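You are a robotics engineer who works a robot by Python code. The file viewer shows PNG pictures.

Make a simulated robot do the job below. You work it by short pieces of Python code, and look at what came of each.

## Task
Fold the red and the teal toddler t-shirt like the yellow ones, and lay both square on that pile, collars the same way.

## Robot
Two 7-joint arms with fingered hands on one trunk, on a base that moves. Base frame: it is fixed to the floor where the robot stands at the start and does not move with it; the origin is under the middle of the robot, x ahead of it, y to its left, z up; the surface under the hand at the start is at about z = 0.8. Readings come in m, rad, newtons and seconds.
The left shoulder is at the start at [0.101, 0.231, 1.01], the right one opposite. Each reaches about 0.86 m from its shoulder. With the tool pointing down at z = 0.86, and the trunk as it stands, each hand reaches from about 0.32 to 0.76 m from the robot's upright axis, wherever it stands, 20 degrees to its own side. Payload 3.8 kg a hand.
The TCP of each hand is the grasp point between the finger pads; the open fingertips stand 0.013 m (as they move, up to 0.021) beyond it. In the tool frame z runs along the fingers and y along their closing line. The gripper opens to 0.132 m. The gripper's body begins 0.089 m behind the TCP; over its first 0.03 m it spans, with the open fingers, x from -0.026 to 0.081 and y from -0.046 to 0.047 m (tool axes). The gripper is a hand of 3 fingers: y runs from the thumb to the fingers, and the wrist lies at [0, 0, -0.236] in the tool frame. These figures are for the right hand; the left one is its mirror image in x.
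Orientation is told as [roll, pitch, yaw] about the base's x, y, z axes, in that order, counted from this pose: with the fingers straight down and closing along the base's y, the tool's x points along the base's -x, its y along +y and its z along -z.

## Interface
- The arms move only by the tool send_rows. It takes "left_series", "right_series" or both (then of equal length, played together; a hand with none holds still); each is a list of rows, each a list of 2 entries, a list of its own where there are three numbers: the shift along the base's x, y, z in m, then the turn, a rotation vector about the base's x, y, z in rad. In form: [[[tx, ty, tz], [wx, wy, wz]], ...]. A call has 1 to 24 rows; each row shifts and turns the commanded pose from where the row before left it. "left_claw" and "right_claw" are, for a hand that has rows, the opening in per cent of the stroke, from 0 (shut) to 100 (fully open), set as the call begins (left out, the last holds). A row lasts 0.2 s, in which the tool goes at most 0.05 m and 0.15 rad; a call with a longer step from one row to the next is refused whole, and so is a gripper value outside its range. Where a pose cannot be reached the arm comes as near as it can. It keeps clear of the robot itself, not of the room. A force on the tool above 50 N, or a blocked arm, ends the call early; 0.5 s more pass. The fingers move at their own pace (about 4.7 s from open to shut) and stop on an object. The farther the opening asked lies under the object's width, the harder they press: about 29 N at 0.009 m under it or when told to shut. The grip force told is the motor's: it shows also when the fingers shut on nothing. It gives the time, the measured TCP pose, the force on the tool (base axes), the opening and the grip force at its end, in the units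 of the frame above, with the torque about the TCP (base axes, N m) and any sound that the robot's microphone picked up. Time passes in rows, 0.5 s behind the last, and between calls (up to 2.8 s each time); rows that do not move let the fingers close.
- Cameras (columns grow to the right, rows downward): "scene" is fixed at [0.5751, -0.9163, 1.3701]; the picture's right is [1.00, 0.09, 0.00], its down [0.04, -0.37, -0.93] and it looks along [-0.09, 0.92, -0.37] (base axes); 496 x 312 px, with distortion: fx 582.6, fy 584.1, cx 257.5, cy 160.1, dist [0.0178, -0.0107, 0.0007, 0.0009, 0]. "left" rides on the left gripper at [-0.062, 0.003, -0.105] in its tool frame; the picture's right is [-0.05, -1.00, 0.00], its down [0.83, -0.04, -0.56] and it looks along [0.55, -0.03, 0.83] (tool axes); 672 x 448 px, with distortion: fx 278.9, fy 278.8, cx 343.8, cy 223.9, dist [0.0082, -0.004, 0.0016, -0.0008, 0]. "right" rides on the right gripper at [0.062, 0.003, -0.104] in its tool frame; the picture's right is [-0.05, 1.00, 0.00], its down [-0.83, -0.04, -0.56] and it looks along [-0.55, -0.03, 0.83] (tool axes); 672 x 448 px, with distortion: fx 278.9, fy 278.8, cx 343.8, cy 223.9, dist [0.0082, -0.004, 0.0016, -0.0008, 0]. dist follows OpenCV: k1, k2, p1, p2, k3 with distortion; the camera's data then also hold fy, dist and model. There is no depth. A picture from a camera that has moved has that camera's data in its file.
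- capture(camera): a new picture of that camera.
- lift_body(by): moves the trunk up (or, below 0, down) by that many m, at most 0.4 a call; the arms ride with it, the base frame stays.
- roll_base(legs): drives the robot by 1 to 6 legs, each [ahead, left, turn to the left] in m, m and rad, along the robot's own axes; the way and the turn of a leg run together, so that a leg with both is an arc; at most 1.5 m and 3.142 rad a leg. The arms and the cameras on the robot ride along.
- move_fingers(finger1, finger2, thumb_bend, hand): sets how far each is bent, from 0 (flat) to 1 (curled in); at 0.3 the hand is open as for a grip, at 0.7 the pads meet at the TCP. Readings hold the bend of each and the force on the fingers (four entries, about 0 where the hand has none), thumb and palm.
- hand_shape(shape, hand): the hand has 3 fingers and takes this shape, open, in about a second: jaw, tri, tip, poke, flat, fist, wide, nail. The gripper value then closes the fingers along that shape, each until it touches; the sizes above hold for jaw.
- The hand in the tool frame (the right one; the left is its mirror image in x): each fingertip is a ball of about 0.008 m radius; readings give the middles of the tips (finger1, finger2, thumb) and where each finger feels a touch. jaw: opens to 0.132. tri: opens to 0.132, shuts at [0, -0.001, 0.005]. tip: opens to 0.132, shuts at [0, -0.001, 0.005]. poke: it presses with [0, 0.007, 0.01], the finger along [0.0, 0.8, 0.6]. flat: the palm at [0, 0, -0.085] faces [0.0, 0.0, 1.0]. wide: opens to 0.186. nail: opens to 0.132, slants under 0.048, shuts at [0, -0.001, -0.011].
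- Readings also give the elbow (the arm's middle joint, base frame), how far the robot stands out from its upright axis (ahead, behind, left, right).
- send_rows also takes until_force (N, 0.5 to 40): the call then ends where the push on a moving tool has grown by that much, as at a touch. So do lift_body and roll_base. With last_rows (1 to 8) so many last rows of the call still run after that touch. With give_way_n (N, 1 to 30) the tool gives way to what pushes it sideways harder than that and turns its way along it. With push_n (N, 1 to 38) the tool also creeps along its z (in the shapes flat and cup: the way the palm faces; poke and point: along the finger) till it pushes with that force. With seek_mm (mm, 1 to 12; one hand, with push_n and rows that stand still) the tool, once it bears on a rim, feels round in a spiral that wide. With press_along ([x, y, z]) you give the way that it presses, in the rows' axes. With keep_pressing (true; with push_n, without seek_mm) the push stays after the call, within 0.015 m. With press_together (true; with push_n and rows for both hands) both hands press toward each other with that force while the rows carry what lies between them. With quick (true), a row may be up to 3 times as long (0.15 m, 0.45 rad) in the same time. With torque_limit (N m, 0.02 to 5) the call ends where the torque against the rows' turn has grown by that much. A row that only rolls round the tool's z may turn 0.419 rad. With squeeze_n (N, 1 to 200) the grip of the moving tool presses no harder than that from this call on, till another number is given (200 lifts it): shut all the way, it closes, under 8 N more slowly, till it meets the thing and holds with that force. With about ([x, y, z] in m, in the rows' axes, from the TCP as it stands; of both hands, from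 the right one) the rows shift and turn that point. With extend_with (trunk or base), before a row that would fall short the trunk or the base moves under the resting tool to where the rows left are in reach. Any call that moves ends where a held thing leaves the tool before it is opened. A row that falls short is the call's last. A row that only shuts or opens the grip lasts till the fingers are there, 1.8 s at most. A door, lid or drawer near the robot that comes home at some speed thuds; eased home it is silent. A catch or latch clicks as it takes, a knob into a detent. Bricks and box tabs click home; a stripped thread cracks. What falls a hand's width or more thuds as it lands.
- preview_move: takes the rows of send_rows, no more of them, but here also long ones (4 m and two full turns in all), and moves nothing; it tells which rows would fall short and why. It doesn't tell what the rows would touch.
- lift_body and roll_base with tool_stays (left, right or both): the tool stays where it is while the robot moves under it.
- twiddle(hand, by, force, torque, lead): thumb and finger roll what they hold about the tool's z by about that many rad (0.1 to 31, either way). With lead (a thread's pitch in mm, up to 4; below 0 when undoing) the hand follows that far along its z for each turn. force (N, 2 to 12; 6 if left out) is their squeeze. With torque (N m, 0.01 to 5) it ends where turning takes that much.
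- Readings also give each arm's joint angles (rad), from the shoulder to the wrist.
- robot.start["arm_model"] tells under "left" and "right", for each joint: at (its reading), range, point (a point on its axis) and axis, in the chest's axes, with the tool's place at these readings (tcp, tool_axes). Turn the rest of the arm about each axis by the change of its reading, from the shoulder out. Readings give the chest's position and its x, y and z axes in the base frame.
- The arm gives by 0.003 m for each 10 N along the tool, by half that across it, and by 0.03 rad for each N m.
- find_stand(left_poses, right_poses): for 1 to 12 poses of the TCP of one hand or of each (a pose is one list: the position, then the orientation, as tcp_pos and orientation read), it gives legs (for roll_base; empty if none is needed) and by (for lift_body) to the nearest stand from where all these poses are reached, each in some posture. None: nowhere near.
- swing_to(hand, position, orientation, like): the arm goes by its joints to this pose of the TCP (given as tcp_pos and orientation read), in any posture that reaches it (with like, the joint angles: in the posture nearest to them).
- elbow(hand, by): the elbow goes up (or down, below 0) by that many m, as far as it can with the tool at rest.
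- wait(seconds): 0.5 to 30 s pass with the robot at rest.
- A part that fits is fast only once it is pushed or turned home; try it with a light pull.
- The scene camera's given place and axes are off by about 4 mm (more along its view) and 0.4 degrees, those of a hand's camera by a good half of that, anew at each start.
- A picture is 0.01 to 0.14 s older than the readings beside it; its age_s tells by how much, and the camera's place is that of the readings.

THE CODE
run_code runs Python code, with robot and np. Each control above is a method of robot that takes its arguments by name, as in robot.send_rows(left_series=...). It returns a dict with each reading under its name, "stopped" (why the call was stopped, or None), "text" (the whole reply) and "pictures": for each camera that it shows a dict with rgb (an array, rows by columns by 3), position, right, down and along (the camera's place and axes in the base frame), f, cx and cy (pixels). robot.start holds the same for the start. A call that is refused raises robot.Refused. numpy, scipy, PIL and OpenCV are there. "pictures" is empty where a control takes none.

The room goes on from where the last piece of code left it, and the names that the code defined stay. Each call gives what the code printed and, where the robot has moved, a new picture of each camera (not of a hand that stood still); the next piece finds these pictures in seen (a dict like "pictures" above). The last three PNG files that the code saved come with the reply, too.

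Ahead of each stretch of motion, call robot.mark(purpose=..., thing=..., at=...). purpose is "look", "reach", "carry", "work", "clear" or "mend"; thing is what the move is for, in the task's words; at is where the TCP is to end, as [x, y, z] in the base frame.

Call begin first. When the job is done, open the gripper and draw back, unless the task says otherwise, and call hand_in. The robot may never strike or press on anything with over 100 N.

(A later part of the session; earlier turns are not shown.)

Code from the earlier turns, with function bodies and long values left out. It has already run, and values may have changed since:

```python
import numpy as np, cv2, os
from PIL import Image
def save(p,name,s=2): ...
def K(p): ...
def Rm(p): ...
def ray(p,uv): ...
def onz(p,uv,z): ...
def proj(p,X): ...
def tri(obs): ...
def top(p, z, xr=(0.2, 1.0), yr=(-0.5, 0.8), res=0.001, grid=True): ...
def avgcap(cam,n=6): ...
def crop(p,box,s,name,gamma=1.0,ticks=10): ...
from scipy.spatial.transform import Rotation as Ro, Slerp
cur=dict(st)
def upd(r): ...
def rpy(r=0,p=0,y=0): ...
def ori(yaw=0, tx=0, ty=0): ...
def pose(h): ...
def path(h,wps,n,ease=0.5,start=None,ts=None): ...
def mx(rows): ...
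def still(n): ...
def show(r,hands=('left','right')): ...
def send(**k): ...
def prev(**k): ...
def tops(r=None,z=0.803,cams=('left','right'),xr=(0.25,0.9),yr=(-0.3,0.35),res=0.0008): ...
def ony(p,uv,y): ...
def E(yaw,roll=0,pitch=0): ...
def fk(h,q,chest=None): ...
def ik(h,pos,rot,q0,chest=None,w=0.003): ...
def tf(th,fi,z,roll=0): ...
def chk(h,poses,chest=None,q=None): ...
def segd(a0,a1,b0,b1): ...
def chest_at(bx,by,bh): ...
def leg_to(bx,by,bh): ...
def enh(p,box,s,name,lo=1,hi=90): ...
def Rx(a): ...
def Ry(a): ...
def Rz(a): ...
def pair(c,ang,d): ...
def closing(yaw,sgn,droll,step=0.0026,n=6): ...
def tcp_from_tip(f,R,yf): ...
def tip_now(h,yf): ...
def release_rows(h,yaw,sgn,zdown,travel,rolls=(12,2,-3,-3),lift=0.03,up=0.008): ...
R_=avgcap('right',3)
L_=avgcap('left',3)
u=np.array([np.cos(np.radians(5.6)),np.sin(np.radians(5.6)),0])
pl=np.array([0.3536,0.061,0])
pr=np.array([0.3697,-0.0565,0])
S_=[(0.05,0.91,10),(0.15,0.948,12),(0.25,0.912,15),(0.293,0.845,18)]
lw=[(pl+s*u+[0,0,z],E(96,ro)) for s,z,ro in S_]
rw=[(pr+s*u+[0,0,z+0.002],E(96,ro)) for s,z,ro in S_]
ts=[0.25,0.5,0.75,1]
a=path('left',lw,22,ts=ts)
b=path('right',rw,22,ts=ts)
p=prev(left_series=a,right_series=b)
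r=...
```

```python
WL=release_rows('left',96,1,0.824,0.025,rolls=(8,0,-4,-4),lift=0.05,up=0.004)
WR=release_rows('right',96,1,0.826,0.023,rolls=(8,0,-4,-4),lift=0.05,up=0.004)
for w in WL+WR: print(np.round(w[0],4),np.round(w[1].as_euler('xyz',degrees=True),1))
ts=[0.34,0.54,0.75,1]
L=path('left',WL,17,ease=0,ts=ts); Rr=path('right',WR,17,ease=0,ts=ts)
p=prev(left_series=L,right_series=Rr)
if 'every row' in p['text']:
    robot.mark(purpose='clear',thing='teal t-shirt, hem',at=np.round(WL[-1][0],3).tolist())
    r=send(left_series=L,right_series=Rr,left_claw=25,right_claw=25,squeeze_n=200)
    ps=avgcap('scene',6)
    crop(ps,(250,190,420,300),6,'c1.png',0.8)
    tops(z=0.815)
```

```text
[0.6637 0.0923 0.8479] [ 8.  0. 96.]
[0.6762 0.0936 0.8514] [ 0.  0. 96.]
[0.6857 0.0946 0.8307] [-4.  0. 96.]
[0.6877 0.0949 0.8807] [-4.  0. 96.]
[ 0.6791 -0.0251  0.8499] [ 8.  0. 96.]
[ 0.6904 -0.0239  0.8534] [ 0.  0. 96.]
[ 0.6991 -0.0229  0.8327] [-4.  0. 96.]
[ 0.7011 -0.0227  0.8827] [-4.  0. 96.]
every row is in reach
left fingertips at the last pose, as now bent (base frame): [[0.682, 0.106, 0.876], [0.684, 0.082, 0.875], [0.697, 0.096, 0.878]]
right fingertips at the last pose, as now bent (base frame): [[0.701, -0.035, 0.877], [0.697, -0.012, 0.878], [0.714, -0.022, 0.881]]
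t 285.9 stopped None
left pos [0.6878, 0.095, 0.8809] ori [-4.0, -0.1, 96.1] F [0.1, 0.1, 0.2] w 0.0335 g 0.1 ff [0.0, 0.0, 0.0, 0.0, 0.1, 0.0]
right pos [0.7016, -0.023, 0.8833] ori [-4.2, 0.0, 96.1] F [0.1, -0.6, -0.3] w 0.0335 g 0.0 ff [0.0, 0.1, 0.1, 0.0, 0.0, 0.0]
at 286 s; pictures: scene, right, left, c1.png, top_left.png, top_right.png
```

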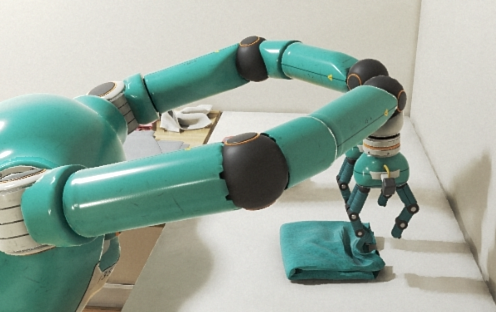

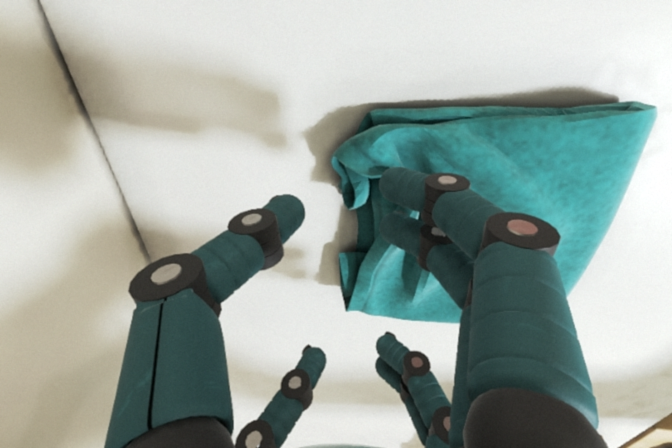

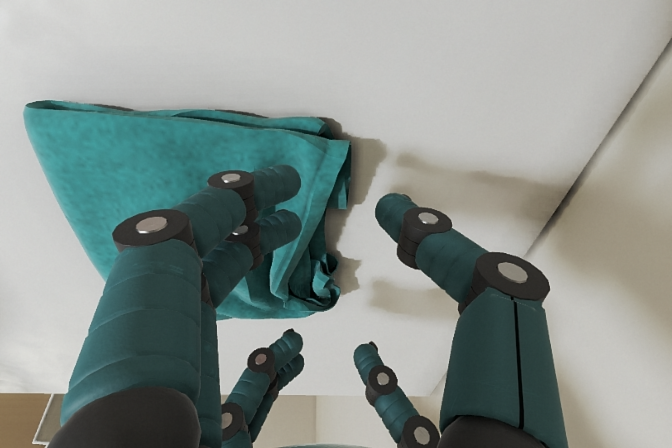

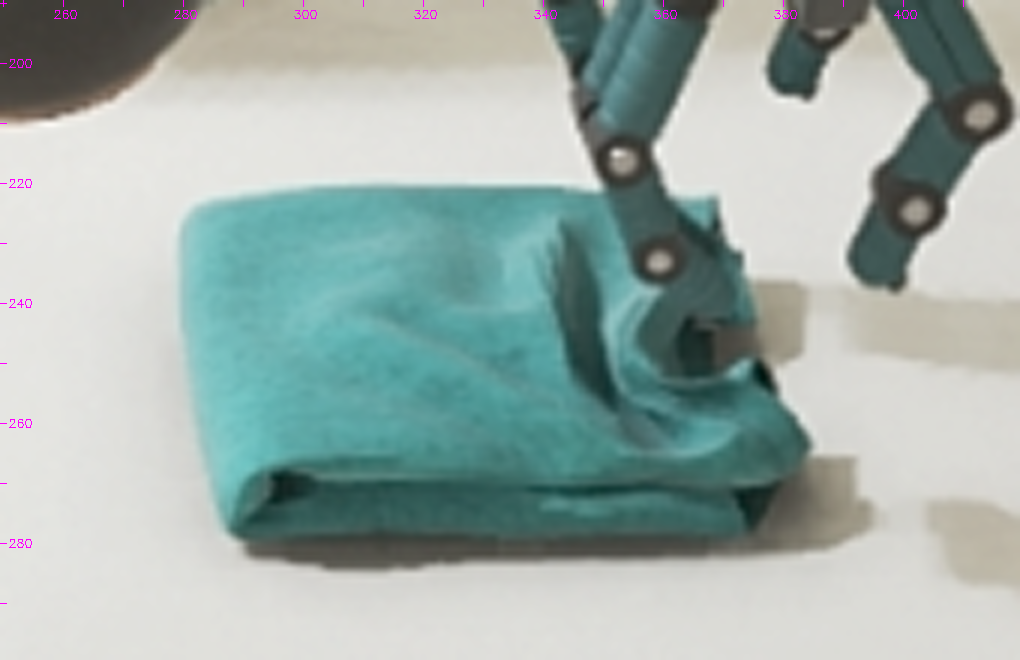

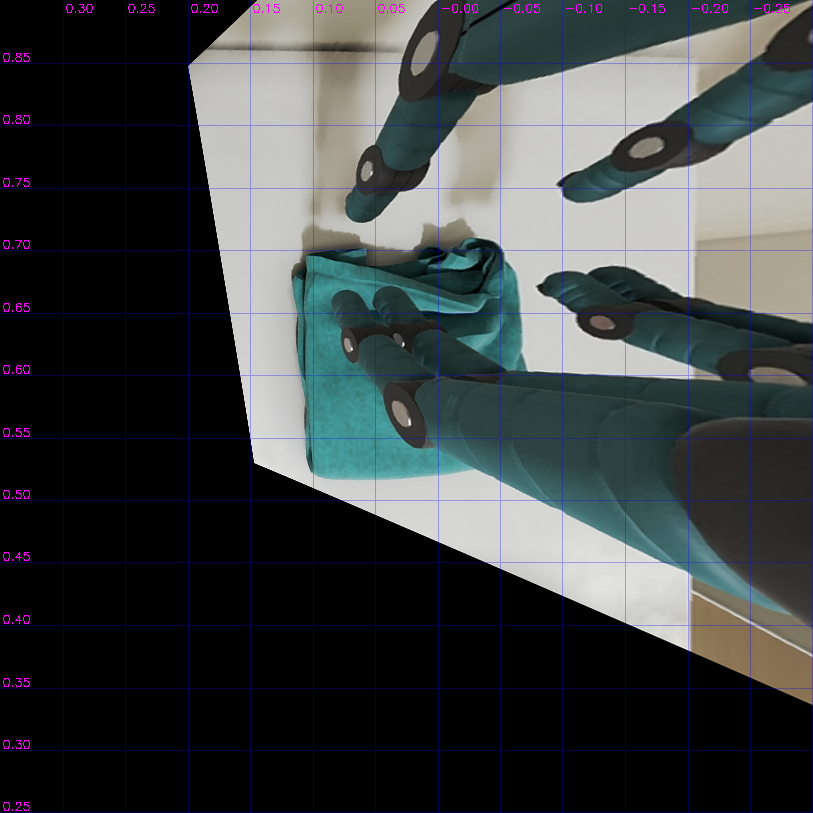

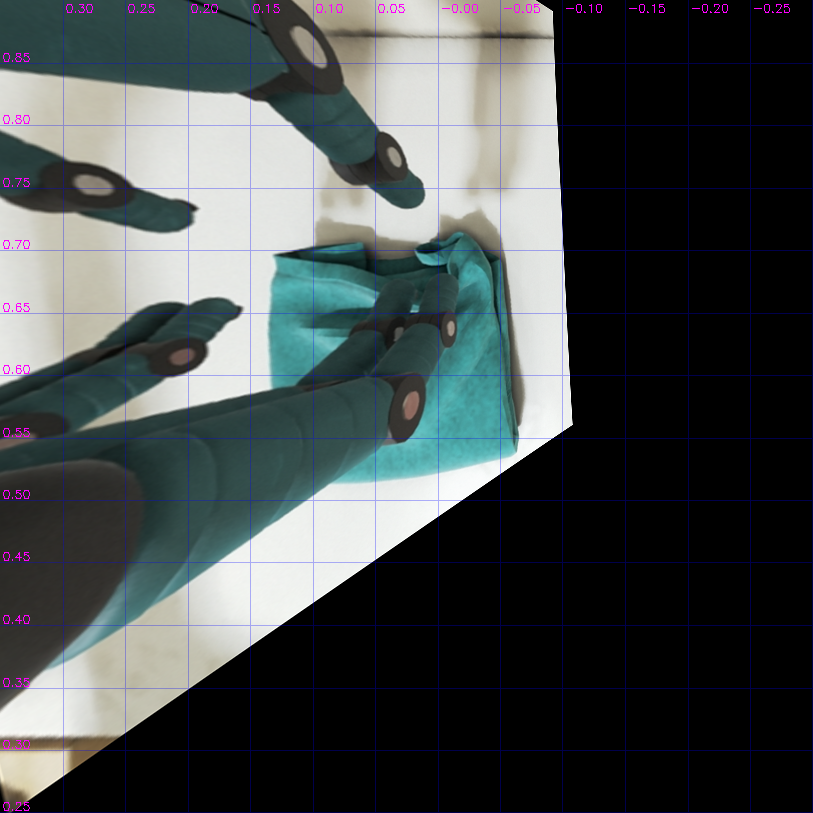

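```python
crop(last_left,(170,90,400,330),4,'a.png',0.7)
crop(last_right,(300,90,540,330),4,'b.png',0.8)
print('fold right corner',tri([(ps,(287,277)),(last_right,(656,107))]))
print('fold left corner',tri([(ps,(280,225)),(last_left,(24,108))]))
print('hem left corner',tri([(ps,(369,223)),(last_left,(350,141)),(last_right,(347,310))]))
print('hem right tip',tri([(ps,(384,264)),(last_right,(332,155))]))
for y in (0.03,0.06,0.09): print(y,ony(ps,(320,227),y).round(3),ony(ps,(343,227),y).round(3))
print(ony(ps,(354,240),0.0).round(3))
```

```text
fold right corner (array([ 0.54299781, -0.06428374,  0.81590767]), [array([-1.2, -1.5]), array([-5.7, -3.6])])
fold left corner (array([0.52459805, 0.10167525, 0.82172523]), [array([0.7, 0.7]), array([-5.6, -1. ])])
hem left corner (array([0.69530194, 0.11007691, 0.83142776]), [array([-0.6,  0.2]), array([2.2, 0.6]), array([0.2, 0.4])])
hem right tip (array([ 0.71248398, -0.0242224 ,  0.82383029]), [array([0.5, 0. ]), array([1.3, 0.3])])
0.03 [0.6   0.03  0.861] [0.641 0.03  0.863]
0.06 [0.601 0.06  0.845] [0.643 0.06  0.847]
0.09 [0.601 0.09  0.829] [0.645 0.09  0.831]
[0.66  0.    0.855]
at 286 s; pictures: a.png, b.png
```

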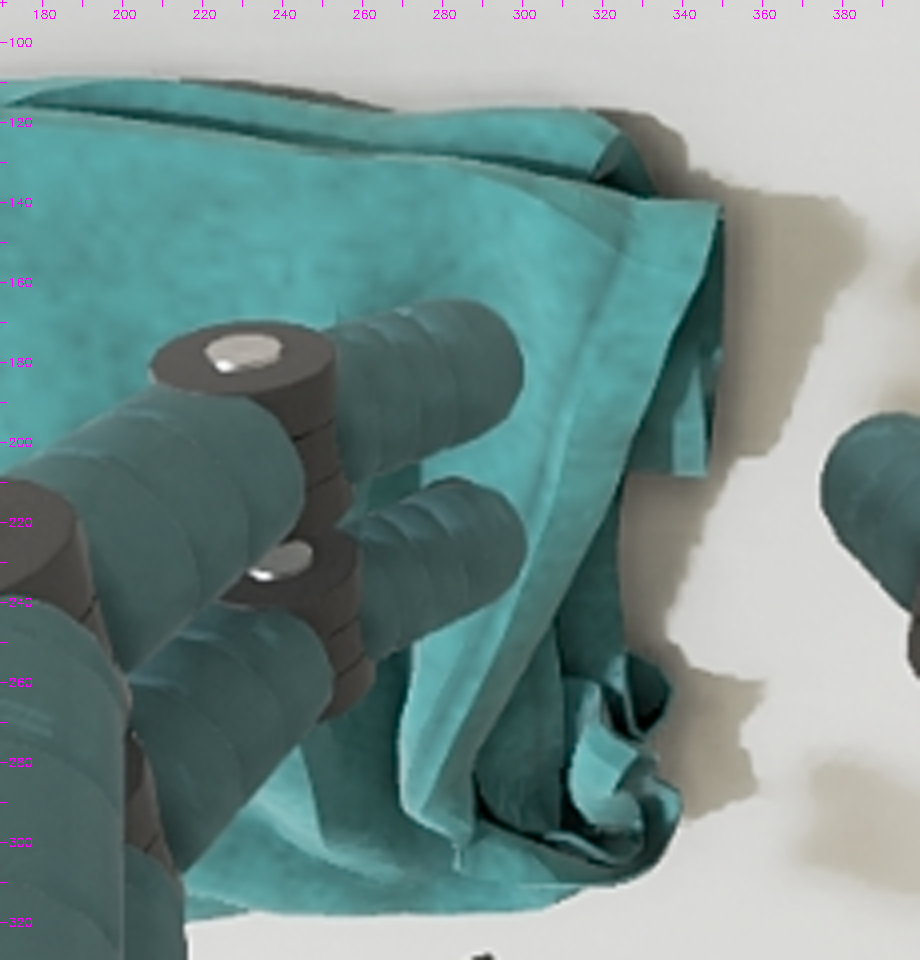

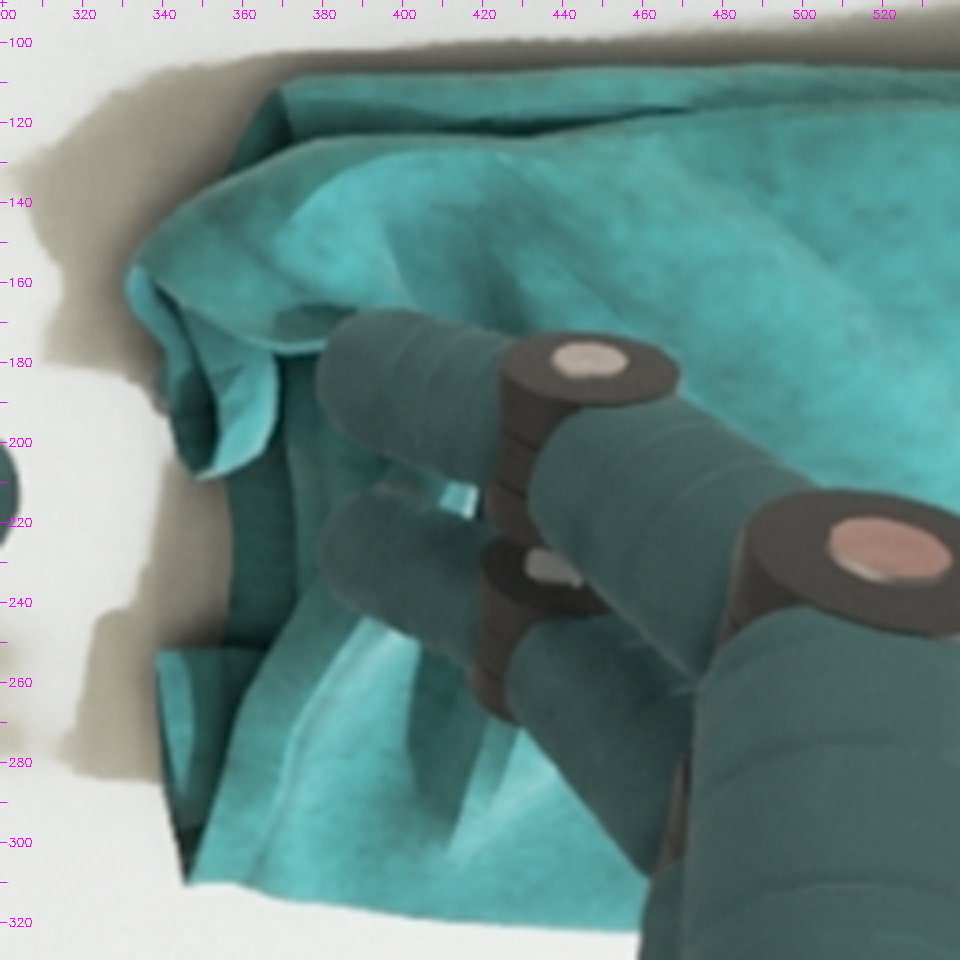

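```python
lw=[([0.60,0.115,0.905],E(96,-12)),([0.50,0.07,0.90],E(96,-27)),([0.478,0.02,0.872],E(96,-33))]
rw=[([0.675,-0.018,0.89],E(96,-2)),([0.62,0.012,0.885],E(96,-1)),([0.602,0.026,0.848],E(96,-1))]
chk('left',lw+[([0.52,0.02,0.83],E(96,-33)),([0.58,0.03,0.93],E(96,-25)),([0.58,0.06,1.02],E(90,-12)),([0.53,0.15,1.07],E(40,0)),([0.50,0.25,1.07],E(-30,0))]);chk('right',rw)
ts=[0.35,0.7,1]
a=path('left',lw,14,ts=ts);b=path('right',rw,14,ts=ts)
print(mx(a),mx(b));p=prev(left_series=a,right_series=b)
if 'every row' in p['text']:
    robot.mark(purpose='work',thing='teal t-shirt, press the packet flat',at=[0.602,0.026,0.825])
    r=send(left_series=a,right_series=b,left_claw=44)
    r=send(right_series=[[[0,0,-0.004],[0,0,0]]]*8,until_force=6)
    ps2=avgcap('scene',4)
    crop(ps2,(250,190,420,300),6,'c1.png',0.8)
```

```text
left [0.6   0.115 0.905] q [ 2.52  1.01 -1.56  1.77 -1.35  1.47  1.31] err 0.0001 sw 0.438 elbow [0.42 0.38 1.14]
left [0.5  0.07 0.9 ] q [ 2.63  0.95 -1.53  2.26 -1.56  1.47  1.9 ] err 0.0001 sw 0.318 elbow [0.41 0.35 1.17]
left [0.478 0.02  0.872] q [ 2.64  0.71 -1.56  2.29 -1.69  1.51  2.18] err 0.0000 sw 0.311 elbow [0.43 0.28 1.17]
left [0.52 0.02 0.83] q [ 2.54  0.69 -1.66  2.2  -1.84  1.44  2.12] err 0.0000 sw 0.334 elbow [0.45 0.28 1.14]
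left [0.58 0.03 0.93] q [ 2.59  0.81 -1.5   1.86 -1.53  1.5   1.63] err 0.0000 sw 0.417 elbow [0.43 0.31 1.16]
left [0.58 0.06 1.02] q [ 2.63  0.86 -1.36  1.55 -1.24  1.72  1.22] err 0.0000 sw 0.484 elbow [0.42 0.33 1.17]
left [0.53 0.15 1.07] q [ 2.61  1.04 -1.22  1.52 -1.05  2.    0.26] err 0.0000 sw 0.490 elbow [0.4  0.38 1.17]
left [0.5  0.25 1.07] q [ 2.68  1.34 -1.35  1.68 -0.99  2.   -1.12] err 0.0001 sw 0.458 elbow [0.33 0.46 1.17]
right [ 0.675 -0.018  0.89 ] q [ 2.36  0.82 -1.44  1.29  1.82 -1.63 -2.18] err 0.0000 sw 0.532 elbow [ 0.5  -0.26  1.09]
right [0.62  0.012 0.885] q [ 2.38  0.81 -1.43  1.47  1.85 -1.61 -1.99] err 0.0000 sw 0.499 elbow [ 0.5  -0.26  1.1 ]
right [0.602 0.026 0.848] q [ 2.33  0.79 -1.45  1.56  1.82 -1.54 -1.9 ] err 0.0000 sw 0.484 elbow [ 0.5  -0.26  1.08]
(np.float64(0.0327), np.float64(0.068)) (np.float64(0.0195), np.float64(0.009))
every row is in reach
left fingertips at the last pose, as now bent (base frame): [[0.459, 0.03, 0.854], [0.461, 0.006, 0.854], [0.502, 0.022, 0.883]]
right fingertips at the last pose, as now bent (base frame): [[0.579, 0.012, 0.843], [0.576, 0.036, 0.843], [0.628, 0.029, 0.844]]
t 289.1 stopped None
left pos [0.4777, 0.019, 0.8716] ori [-33.0, 0.1, 95.9] F [0.0, 0.1, 0.3] w 0.0576 g 0.2 ff [0.1, 0.1, 0.1, 0.1, 0.0, 0.0]
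right pos [0.6017, 0.0261, 0.8475] ori [-1.0, 0.1, 96.1] F [0.0, 0.0, -0.3] w 0.0335 g 0.0 ff [0.0, 0.0, 0.0, 0.0, 0.0, 0.0]
t 291.3 stopped stopped in row 8 (right hand): the force on the tool changed by as much as was asked; the commanded pose now lies on the row's line, as far along as the tool got
left pos [0.4774, 0.0194, 0.8717] ori [-33.0, 0.1, 95.9] F [0.2, 0.3, 0.4] w 0.0576 g 0.1 ff [0.0, 0.0, 0.0, 0.1, 0.0, 0.0]
right pos [0.6019, 0.0264, 0.8247] ori [-1.0, 0.1, 96.1] F [-0.1, -0.6, 3.2] w 0.0338 g 0.1 ff [0.0, 0.0, 0.1, 0.1, 0.1, 0.0]
at 291 s; pictures: scene, right, left, c1.png
```

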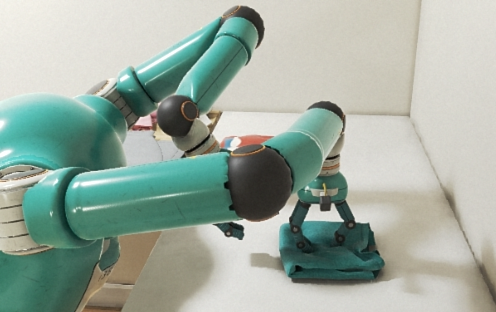

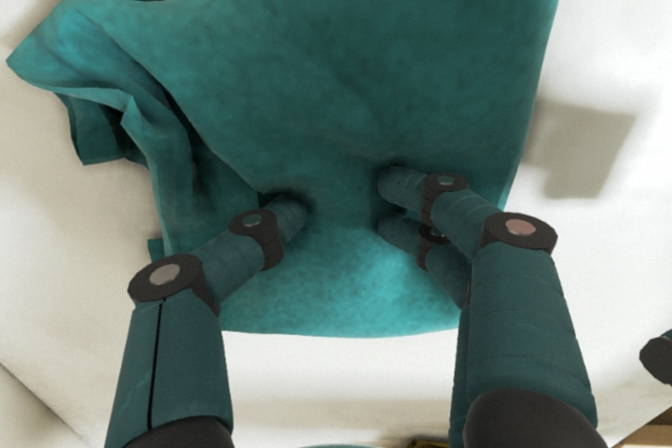

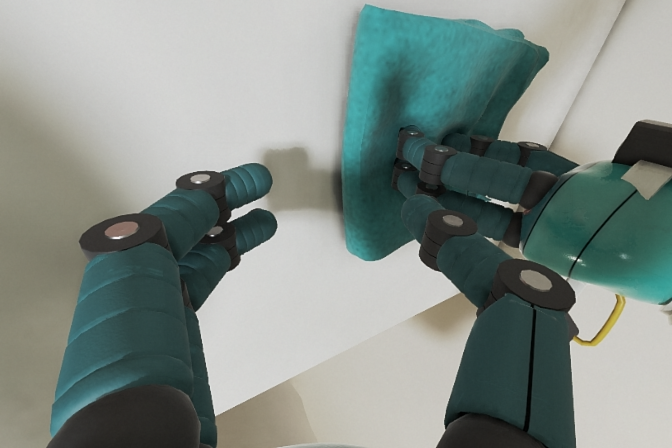

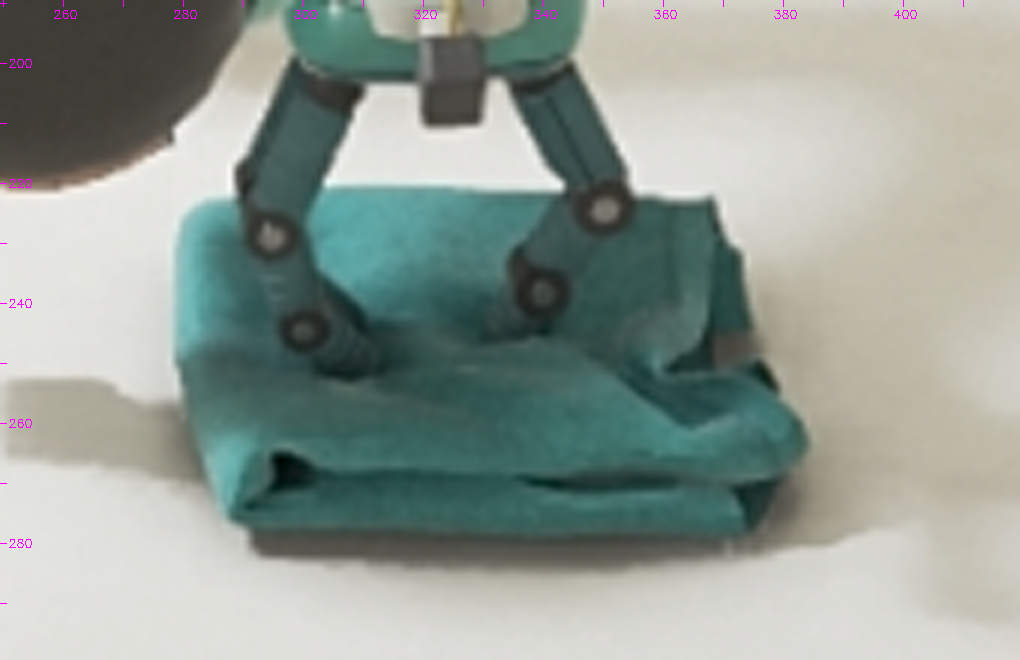

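```python
L_=avgcap('left',3); R_=avgcap('right',3)
Image.fromarray(top(L_,0.818,(0.42,0.76),(-0.14,0.18),0.0004)).save('a.png')
Image.fromarray(top(R_,0.818,(0.42,0.76),(-0.14,0.18),0.0004)).save('b.png')
print(tri([(ps2,(279,225)),(L_,(364,6))]),tri([(ps2,(287,276)),(L_,(348,250))]))
print(cur['left_joint angles'])
```

```text
(array([0.51750019, 0.10035011, 0.81981298]), [array([-2. ,  1.7]), array([10.3, -3. ])]) (array([ 0.54143797, -0.0612293 ,  0.81048062]), [array([-2. ,  1.1]), array([ 4.6, -1. ])])
[2.646, 0.705, -1.571, 2.292, -1.689, 1.492, 2.18]
at 291 s; pictures: a.png, b.png
```

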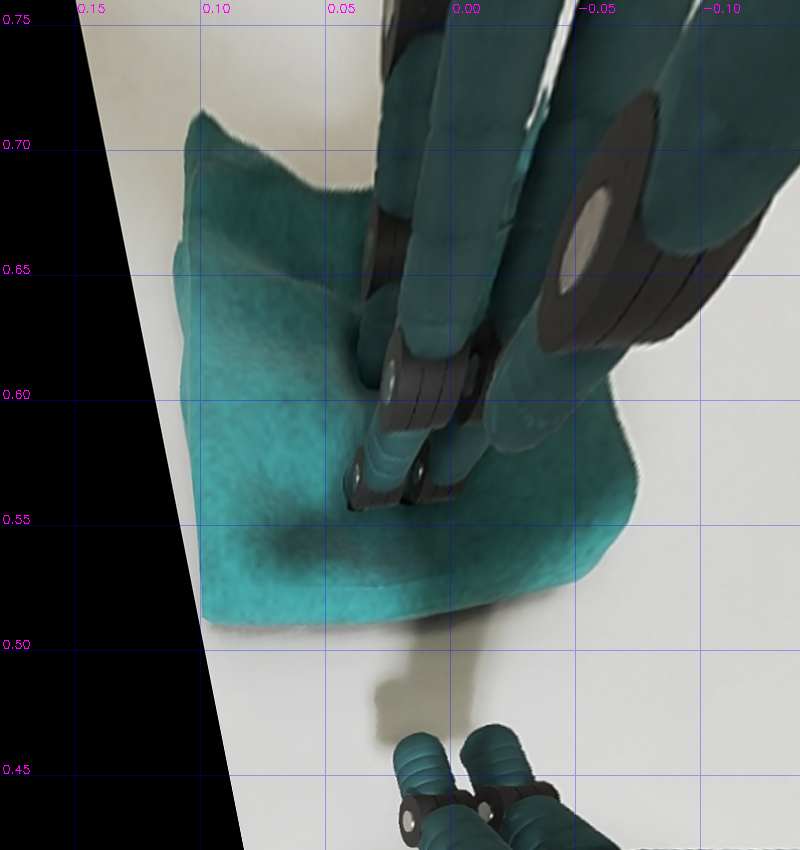

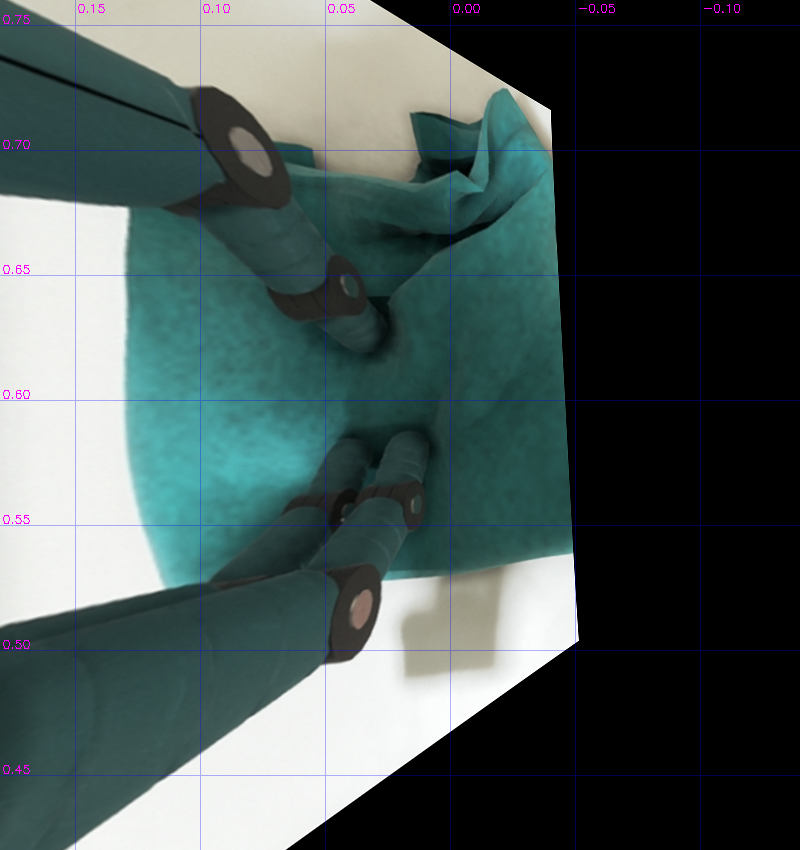

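```python
rw=[([0.612,0.02,0.885],E(94,0)),([0.59,-0.07,0.94],E(75,0)),([0.48,-0.19,0.97],E(35,0))]
lw=[([0.482,0.019,0.868],E(96,-33)),([0.505,0.019,0.852],E(96,-33)),([0.519,0.02,0.838],E(96,-33))]
chk('right',rw)
ts=[0.3,0.6,1]
a=path('left',lw,15,ts=ts);b=path('right',rw,15,ts=ts)
print(mx(a),mx(b));p=prev(left_series=a,right_series=b)
if 'every row' in p['text']:
    robot.mark(purpose='reach',thing='teal t-shirt, folded packet',at=[0.519,0.02,0.833])
    r=send(left_series=a,right_series=b)
    r=send(left_series=[[[0,0,-0.0018],[0,0,0]]]*6,until_force=1.5)
    print(r['left_fingertips'],r['right_elbow'])
    ps2=avgcap('scene',4)
    crop(ps2,(230,180,400,300),6,'c1.png',0.8)
```

```text
right [0.612 0.02  0.885] q [ 2.37  0.79 -1.42  1.47  1.86 -1.62 -1.93] err 0.0000 sw 0.500 elbow [ 0.5  -0.26  1.1 ]
right [ 0.59 -0.07  0.94] q [ 2.45  1.07 -1.41  1.67  1.96 -1.7  -1.64] err 0.0000 sw 0.461 elbow [ 0.47 -0.34  1.13]
right [ 0.48 -0.19  0.97] q [ 2.58  1.55 -1.4   2.13  2.15 -1.75 -0.91] err 0.0000 sw 0.353 elbow [ 0.37 -0.46  1.14]
(np.float64(0.0096), np.float64(0.001)) (np.float64(0.037), np.float64(0.142))
every row is in reach
left fingertips at the last pose, as now bent (base frame): [[0.49, 0.029, 0.813], [0.493, 0.005, 0.814], [0.553, 0.024, 0.855]]
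right fingertips at the last pose, as now bent (base frame): [[0.457, -0.177, 0.964], [0.476, -0.164, 0.964], [0.495, -0.211, 0.965]]
t 294.8 stopped None
left pos [0.5189, 0.02, 0.8373] ori [-32.9, 0.2, 95.9] F [0.0, 0.2, 0.1] w 0.0576 g 0.0 ff [0.0, 0.0, 0.0, 0.0, 0.1, 0.1]
right pos [0.4802, -0.1899, 0.9693] ori [0.3, -0.3, 34.6] F [0.1, 0.3, -0.4] w 0.0328 g 0.2 ff [0.1, 0.0, 0.0, 0.0, 0.1, 0.0]
t 296.4 stopped stopped in row 6 (left hand): the force on the tool changed by as much as was asked; the commanded pose now lies on the row's line, as far along as the tool got
left pos [0.5189, 0.02, 0.8309] ori [-32.9, 0.2, 95.9] F [-0.1, 0.5, 0.6] w 0.0572 g 0.0 ff [0.5, 0.2, 0.1, 0.0, 0.0, 0.0]
right pos [0.4804, -0.1897, 0.9692] ori [0.3, -0.2, 34.8] F [0.0, 0.1, -0.3] w 0.0328 g 0.1 ff [0.0, 0.0, 0.1, 0.0, 0.1, 0.0]
[[-0.0119, 0.037, 0.0051], [0.0117, 0.0371, 0.0045], [0.0, -0.0382, 0.0044]] [0.37, -0.4598, 1.1349]
at 296 s; pictures: scene, right, left, c1.png
```

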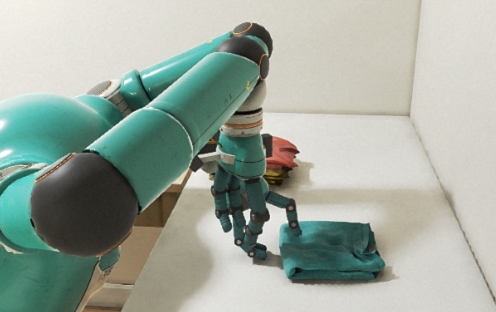

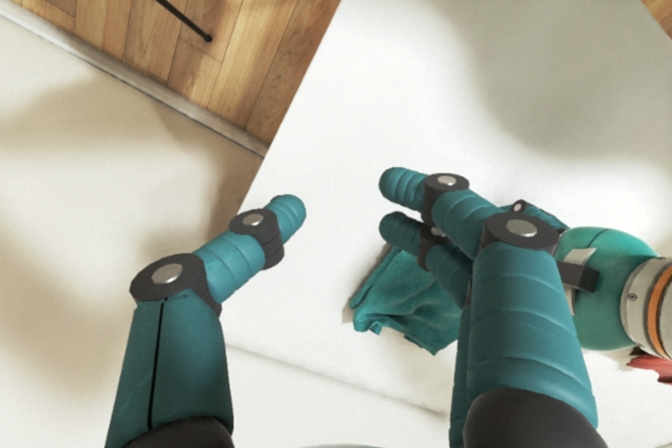

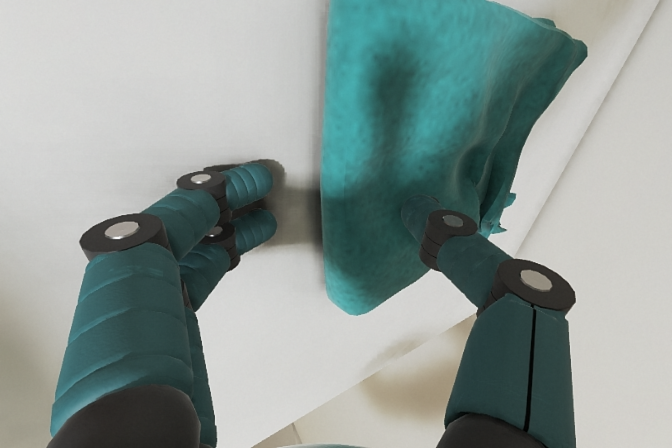

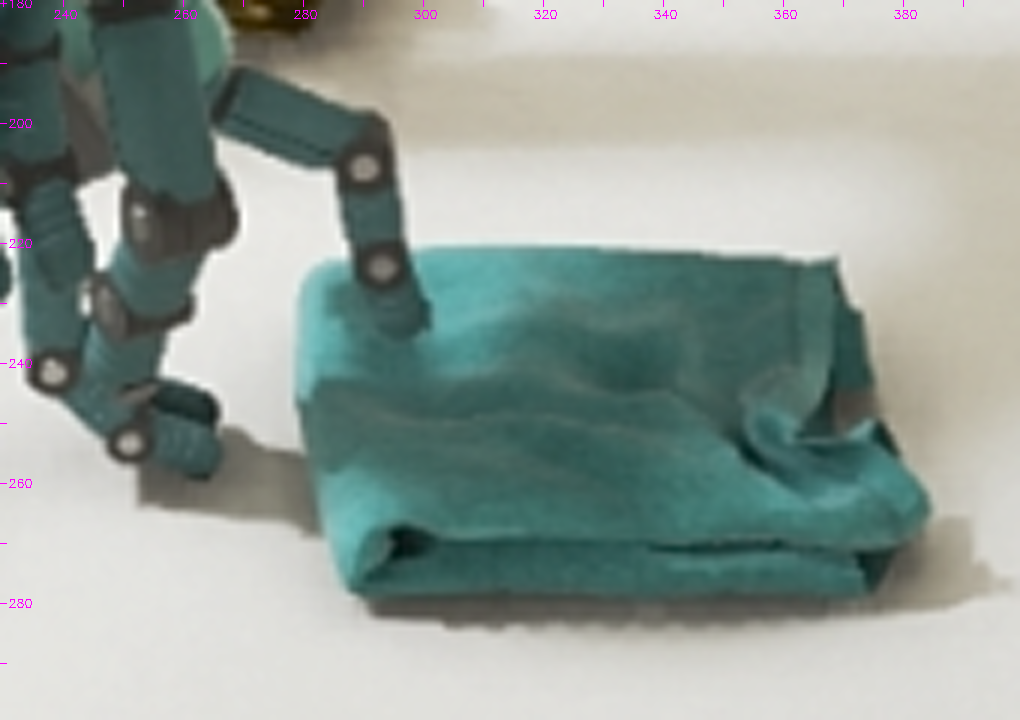

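```python
robot.mark(purpose='work',thing='teal t-shirt, grip the fold',at=[0.548,0.023,0.817])
u=np.array([np.cos(np.radians(6)),np.sin(np.radians(6)),0])
a=[[(0.004*u+[0,0,0.0008]).tolist(),[0,0,0]]]+[[(0.0025*u+[0,0,-0.0014]).tolist(),[0,0,0]] for i in range(10)]+still(2)
r=send(left_series=a,left_claw=0,squeeze_n=12);print(r['left_fingertips'])
ps2=avgcap('scene',4)
crop(ps2,(230,180,400,300),6,'c1.png',0.8)
```

```text
t 299.4 stopped None
left pos [0.5483, 0.0231, 0.8183] ori [-32.9, 0.2, 95.9] F [-0.2, 0.4, 1.0] w 0.0 g 12.4 ff [0.1, 0.1, 0.1, 0.0, 0.1, 0.0]
right pos [0.4804, -0.1897, 0.9693] ori [0.3, -0.2, 34.8] F [-0.2, 0.1, -0.2] w 0.0328 g 0.1 ff [0.1, 0.1, 0.0, 0.0, 0.0, 0.1]
[[-0.0122, 0.0062, 0.0061], [0.0118, 0.0059, 0.0073], [-0.0003, -0.0085, 0.0064]]
at 299 s; pictures: scene, left, c1.png
```

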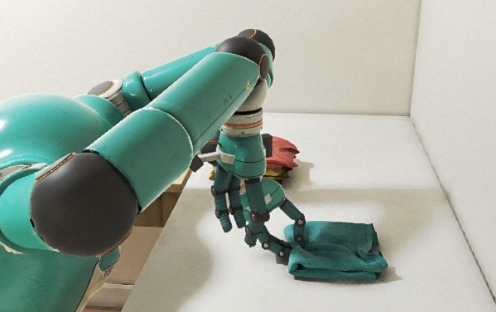

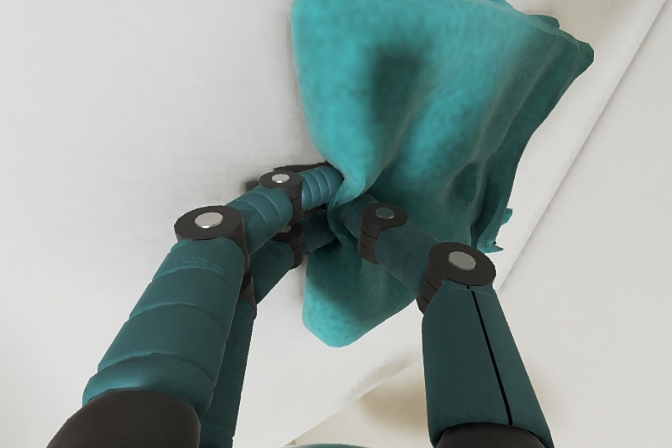

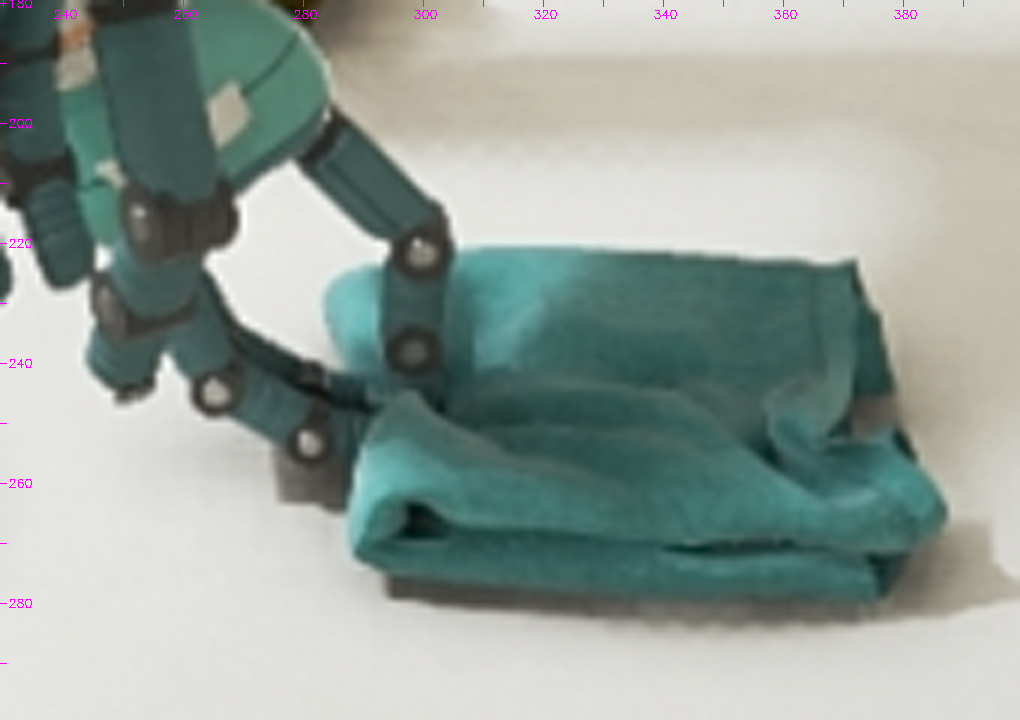

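```python
def ET(yaw,tilt,ax=0): return Ro.from_euler('z',ax,degrees=True)*Ro.from_euler('y',-tilt,degrees=True)*Ro.from_euler('z',yaw-ax,degrees=True)
print((ET(96,33,6)*E(96,-33).inv()).magnitude(),(ET(-94,42,-4)*E(-94,42).inv()).magnitude())
lw=[([0.575,0.027,0.90],ET(96,27,6)),([0.605,0.04,0.985],ET(92,15,6)),([0.595,0.09,1.04],ET(60,6,6)),([0.57,0.15,1.055],ET(15,4,6))]
chk('left',lw)
ch=chest_at(-0.06,0,0.2)
chk('left',[([0.42,0.205,1.055],ET(22,4)),([0.48,0.29,1.07],ET(-40,8)),([0.52,0.37,1.075],ET(-88,22,-4)),([0.52,0.396,1.065],ET(-94,35,-4)),([0.48,0.399,1.02],ET(-94,38,-4)),([0.435,0.403,0.99],ET(-94,42,-4)),([0.356,0.409,0.89],ET(-94,42,-4))],ch,q=np.array([2.6,0.9,-1.3,1.5,-1.1,1.9,0.0]))
a=path('left',lw,24,ts=[0.25,0.48,0.72,1],ease=0.4)
print(mx(a));p=prev(left_series=a)
```

```text
1.1188630228279524e-16 3.5217877337871745e-16
left [0.575 0.027 0.9  ] q [ 2.56  0.8  -1.54  1.94 -1.61  1.45  1.72] err 0.0000 sw 0.400 elbow [0.43 0.31 1.15]
left [0.605 0.04  0.985] q [ 2.59  0.79 -1.41  1.54 -1.34  1.64  1.27] err 0.0000 sw 0.487 elbow [0.43 0.31 1.16]
left [0.595 0.09  1.04 ] q [ 2.6   0.85 -1.31  1.37 -1.22  1.86  0.55] err 0.0000 sw 0.518 elbow [0.42 0.32 1.17]
left [0.57  0.15  1.055] q [ 2.54  1.   -1.18  1.47 -1.2   1.97 -0.24] err 0.0000 sw 0.499 elbow [0.41 0.37 1.16]
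left [0.42  0.205 1.055] q [ 2.58  1.02 -1.26  1.47 -1.16  1.92 -0.26] err 0.0000 sw 0.499 elbow [0.22 0.41 1.17]
left [0.48 0.29 1.07] q [ 2.54  1.05 -1.24  1.22 -1.34  1.95 -1.67] err 0.0001 sw 0.543 elbow [0.22 0.42 1.15]
left [0.52  0.37  1.075] q [ 2.47  1.22 -1.19  1.24 -1.47  1.75 -2.69] err 0.0000 sw 0.539 elbow [0.19 0.46 1.14]
left [0.52  0.396 1.065] q [ 2.36  1.43 -1.15  1.51 -1.51  1.49 -2.74] err 0.0000 sw 0.492 elbow [0.15 0.51 1.11]
left [0.48  0.399 1.02 ] q [ 2.25  1.63 -1.16  1.82 -1.51  1.33 -2.64] err 0.0000 sw 0.428 elbow [0.09 0.54 1.1 ]
left [0.435 0.403 0.99 ] q [ 2.19  1.84 -1.18  2.08 -1.53  1.15 -2.56] err 0.0000 sw 0.367 elbow [0.02 0.56 1.09]
left [0.356 0.409 0.89 ] q [ 2.07  2.14 -1.39  2.42 -1.71  0.84 -2.48] err 0.0000 sw 0.274 elbow [-0.07  0.55  1.09]
(np.float64(0.0213), np.float64(0.125))
every row is in reach
left fingertips at the last pose, as now bent (base frame): [[0.581, 0.16, 1.049], [0.558, 0.154, 1.047], [0.573, 0.143, 1.049]]
at 299 s; pictures: scene
```

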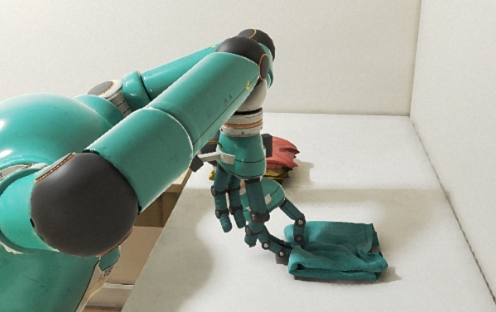

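```python
robot.mark(purpose='carry',thing='teal t-shirt to the pile',at=[0.57,0.15,1.055])
r=send(left_series=a);print(r['left_fingertips'],r['left_joint angles'])
ps2=avgcap('scene',4)
crop(ps2,(215,50,415,280),4,'c1.png',0.8)
```

```text
t 304.7 stopped None
left pos [0.5697, 0.1504, 1.0543] ori [-0.6, -4.1, 14.8] F [0.1, 0.3, -0.3] w 0.0 g 11.9 ff [0.0, 0.0, 0.0, 0.0, 0.1, 0.1]
right pos [0.4805, -0.1897, 0.9692] ori [0.3, -0.2, 34.7] F [-0.1, 0.0, -0.5] w 0.0328 g 0.1 ff [0.0, 0.1, 0.1, 0.1, 0.0, 0.0]
[[-0.0122, 0.0062, 0.0061], [0.0116, 0.0067, 0.007], [-0.0001, -0.0068, 0.0047]] [2.574, 1.014, -1.246, 1.482, -1.169, 1.937, -0.258]
at 305 s; pictures: scene, left, c1.png
```

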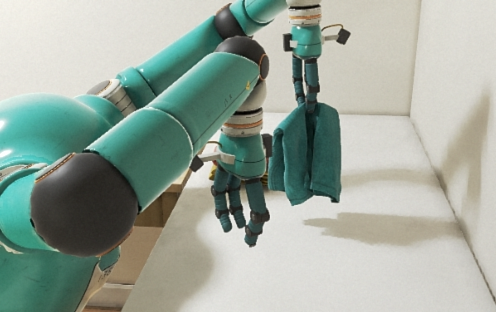

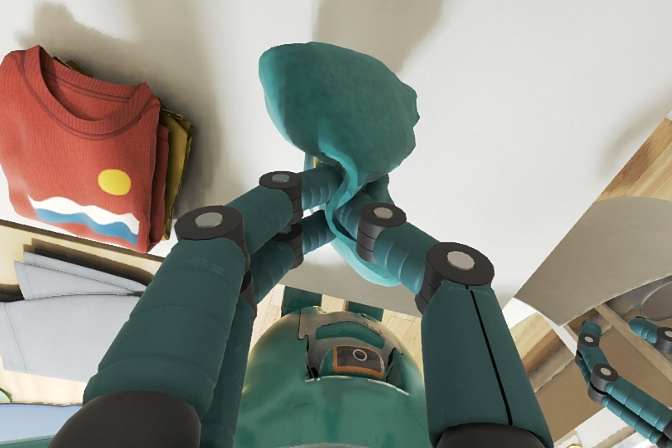

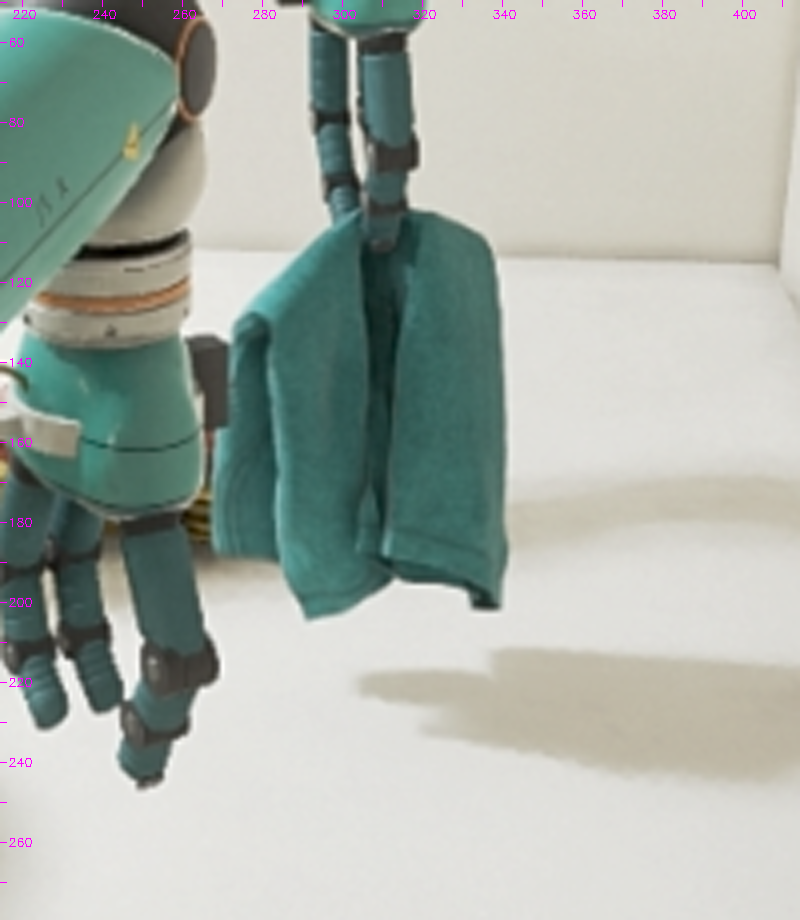

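```python
L_=avgcap('left',4); Lhang=L_
crop(L_,(0,30,220,270),4,'a.png',0.9)
Image.fromarray(top(L_,0.865,(0.28,0.62),(0.25,0.56),0.0004)).save('b.png')
crop(L_,(240,20,440,300),3,'c.png',0.7)
for nm,uv,y in (('hemL',(291,203),0.10),('hemR',(339,201),0.15),('foldL',(278,129),0.13),('foldR',(335,110),0.16),('shoulder',(268,187),0.16)):
    print(nm,ony(ps2,uv,y).round(3))
```

```text
hemL [0.544 0.1   0.873]
hemR [0.638 0.15  0.857]
foldL [0.515 0.13  1.012]
foldR [0.622 0.16  1.044]
shoulder [0.495 0.16  0.877]
at 307 s; pictures: a.png, b.png, c.png
```

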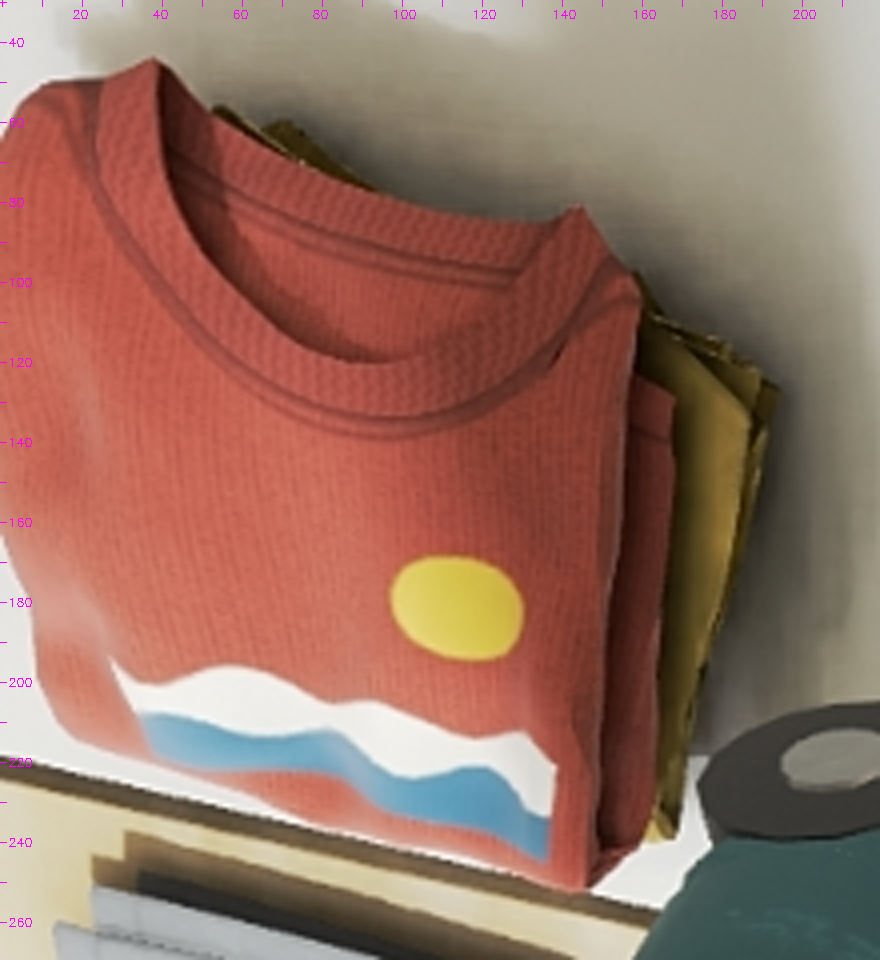

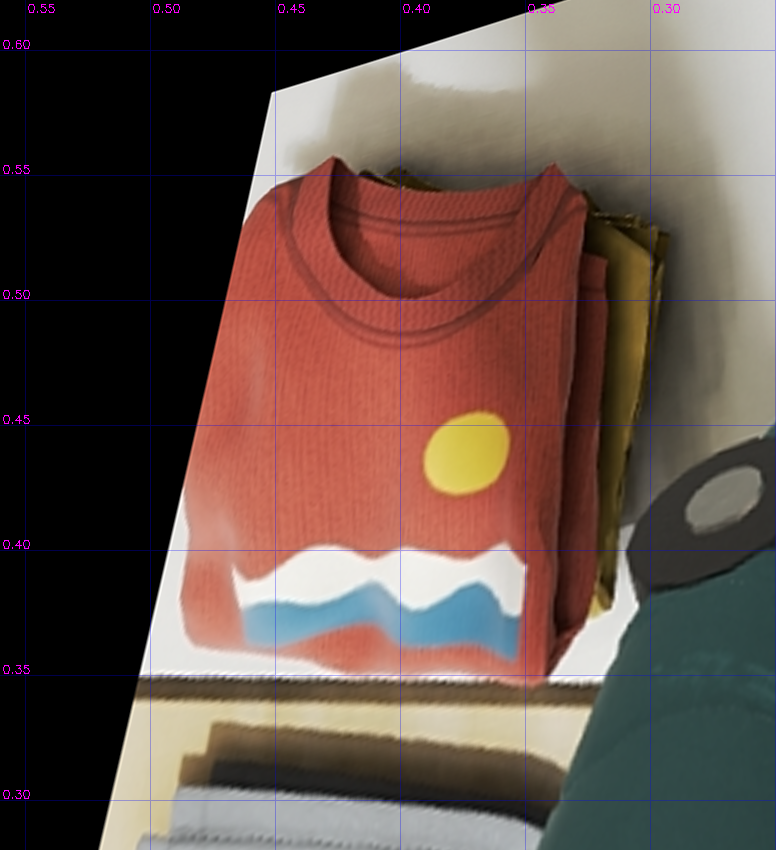

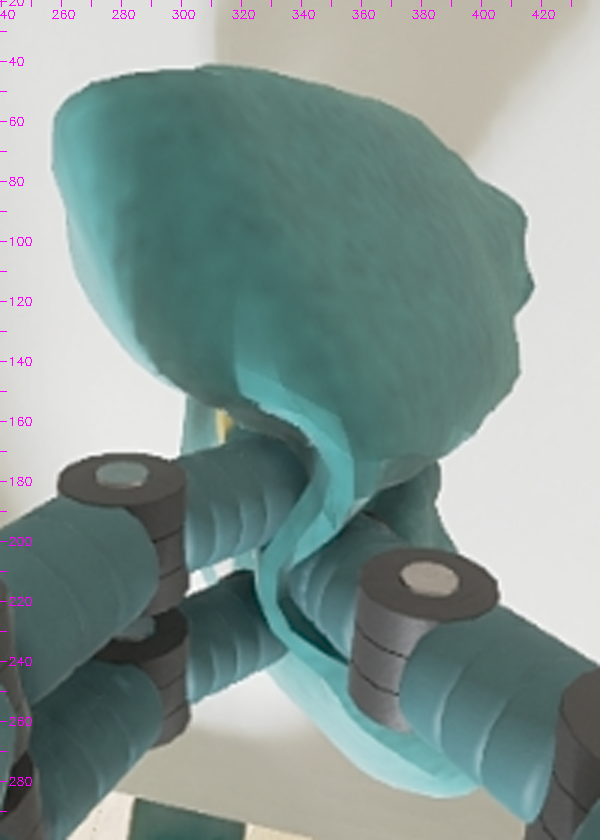

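```python
ps2=avgcap('scene',4)
print(tri([(ps2,(336,112)),(L_,(260,58))]))
print(tri([(ps2,(277,130)),(L_,(397,282))]))
print(tri([(ps2,(339,201)),(L_,(415,115))]))
crop(ps2,(255,90,355,215),8,'a.png',0.7)
```

```text
(array([0.6206594 , 0.19990348, 1.02803364]), [array([-2.5, -0.3]), array([  2.9, -12.8])])
(array([0.51567767, 0.09521713, 1.02194382]), [array([0.2, 0.2]), array([-0.3,  0.8])])
(array([0.6205628 , 0.08877378, 0.88791672]), [array([-7.6, -0.8]), array([  7.6, -15.5])])
at 307 s; pictures: a.png
```

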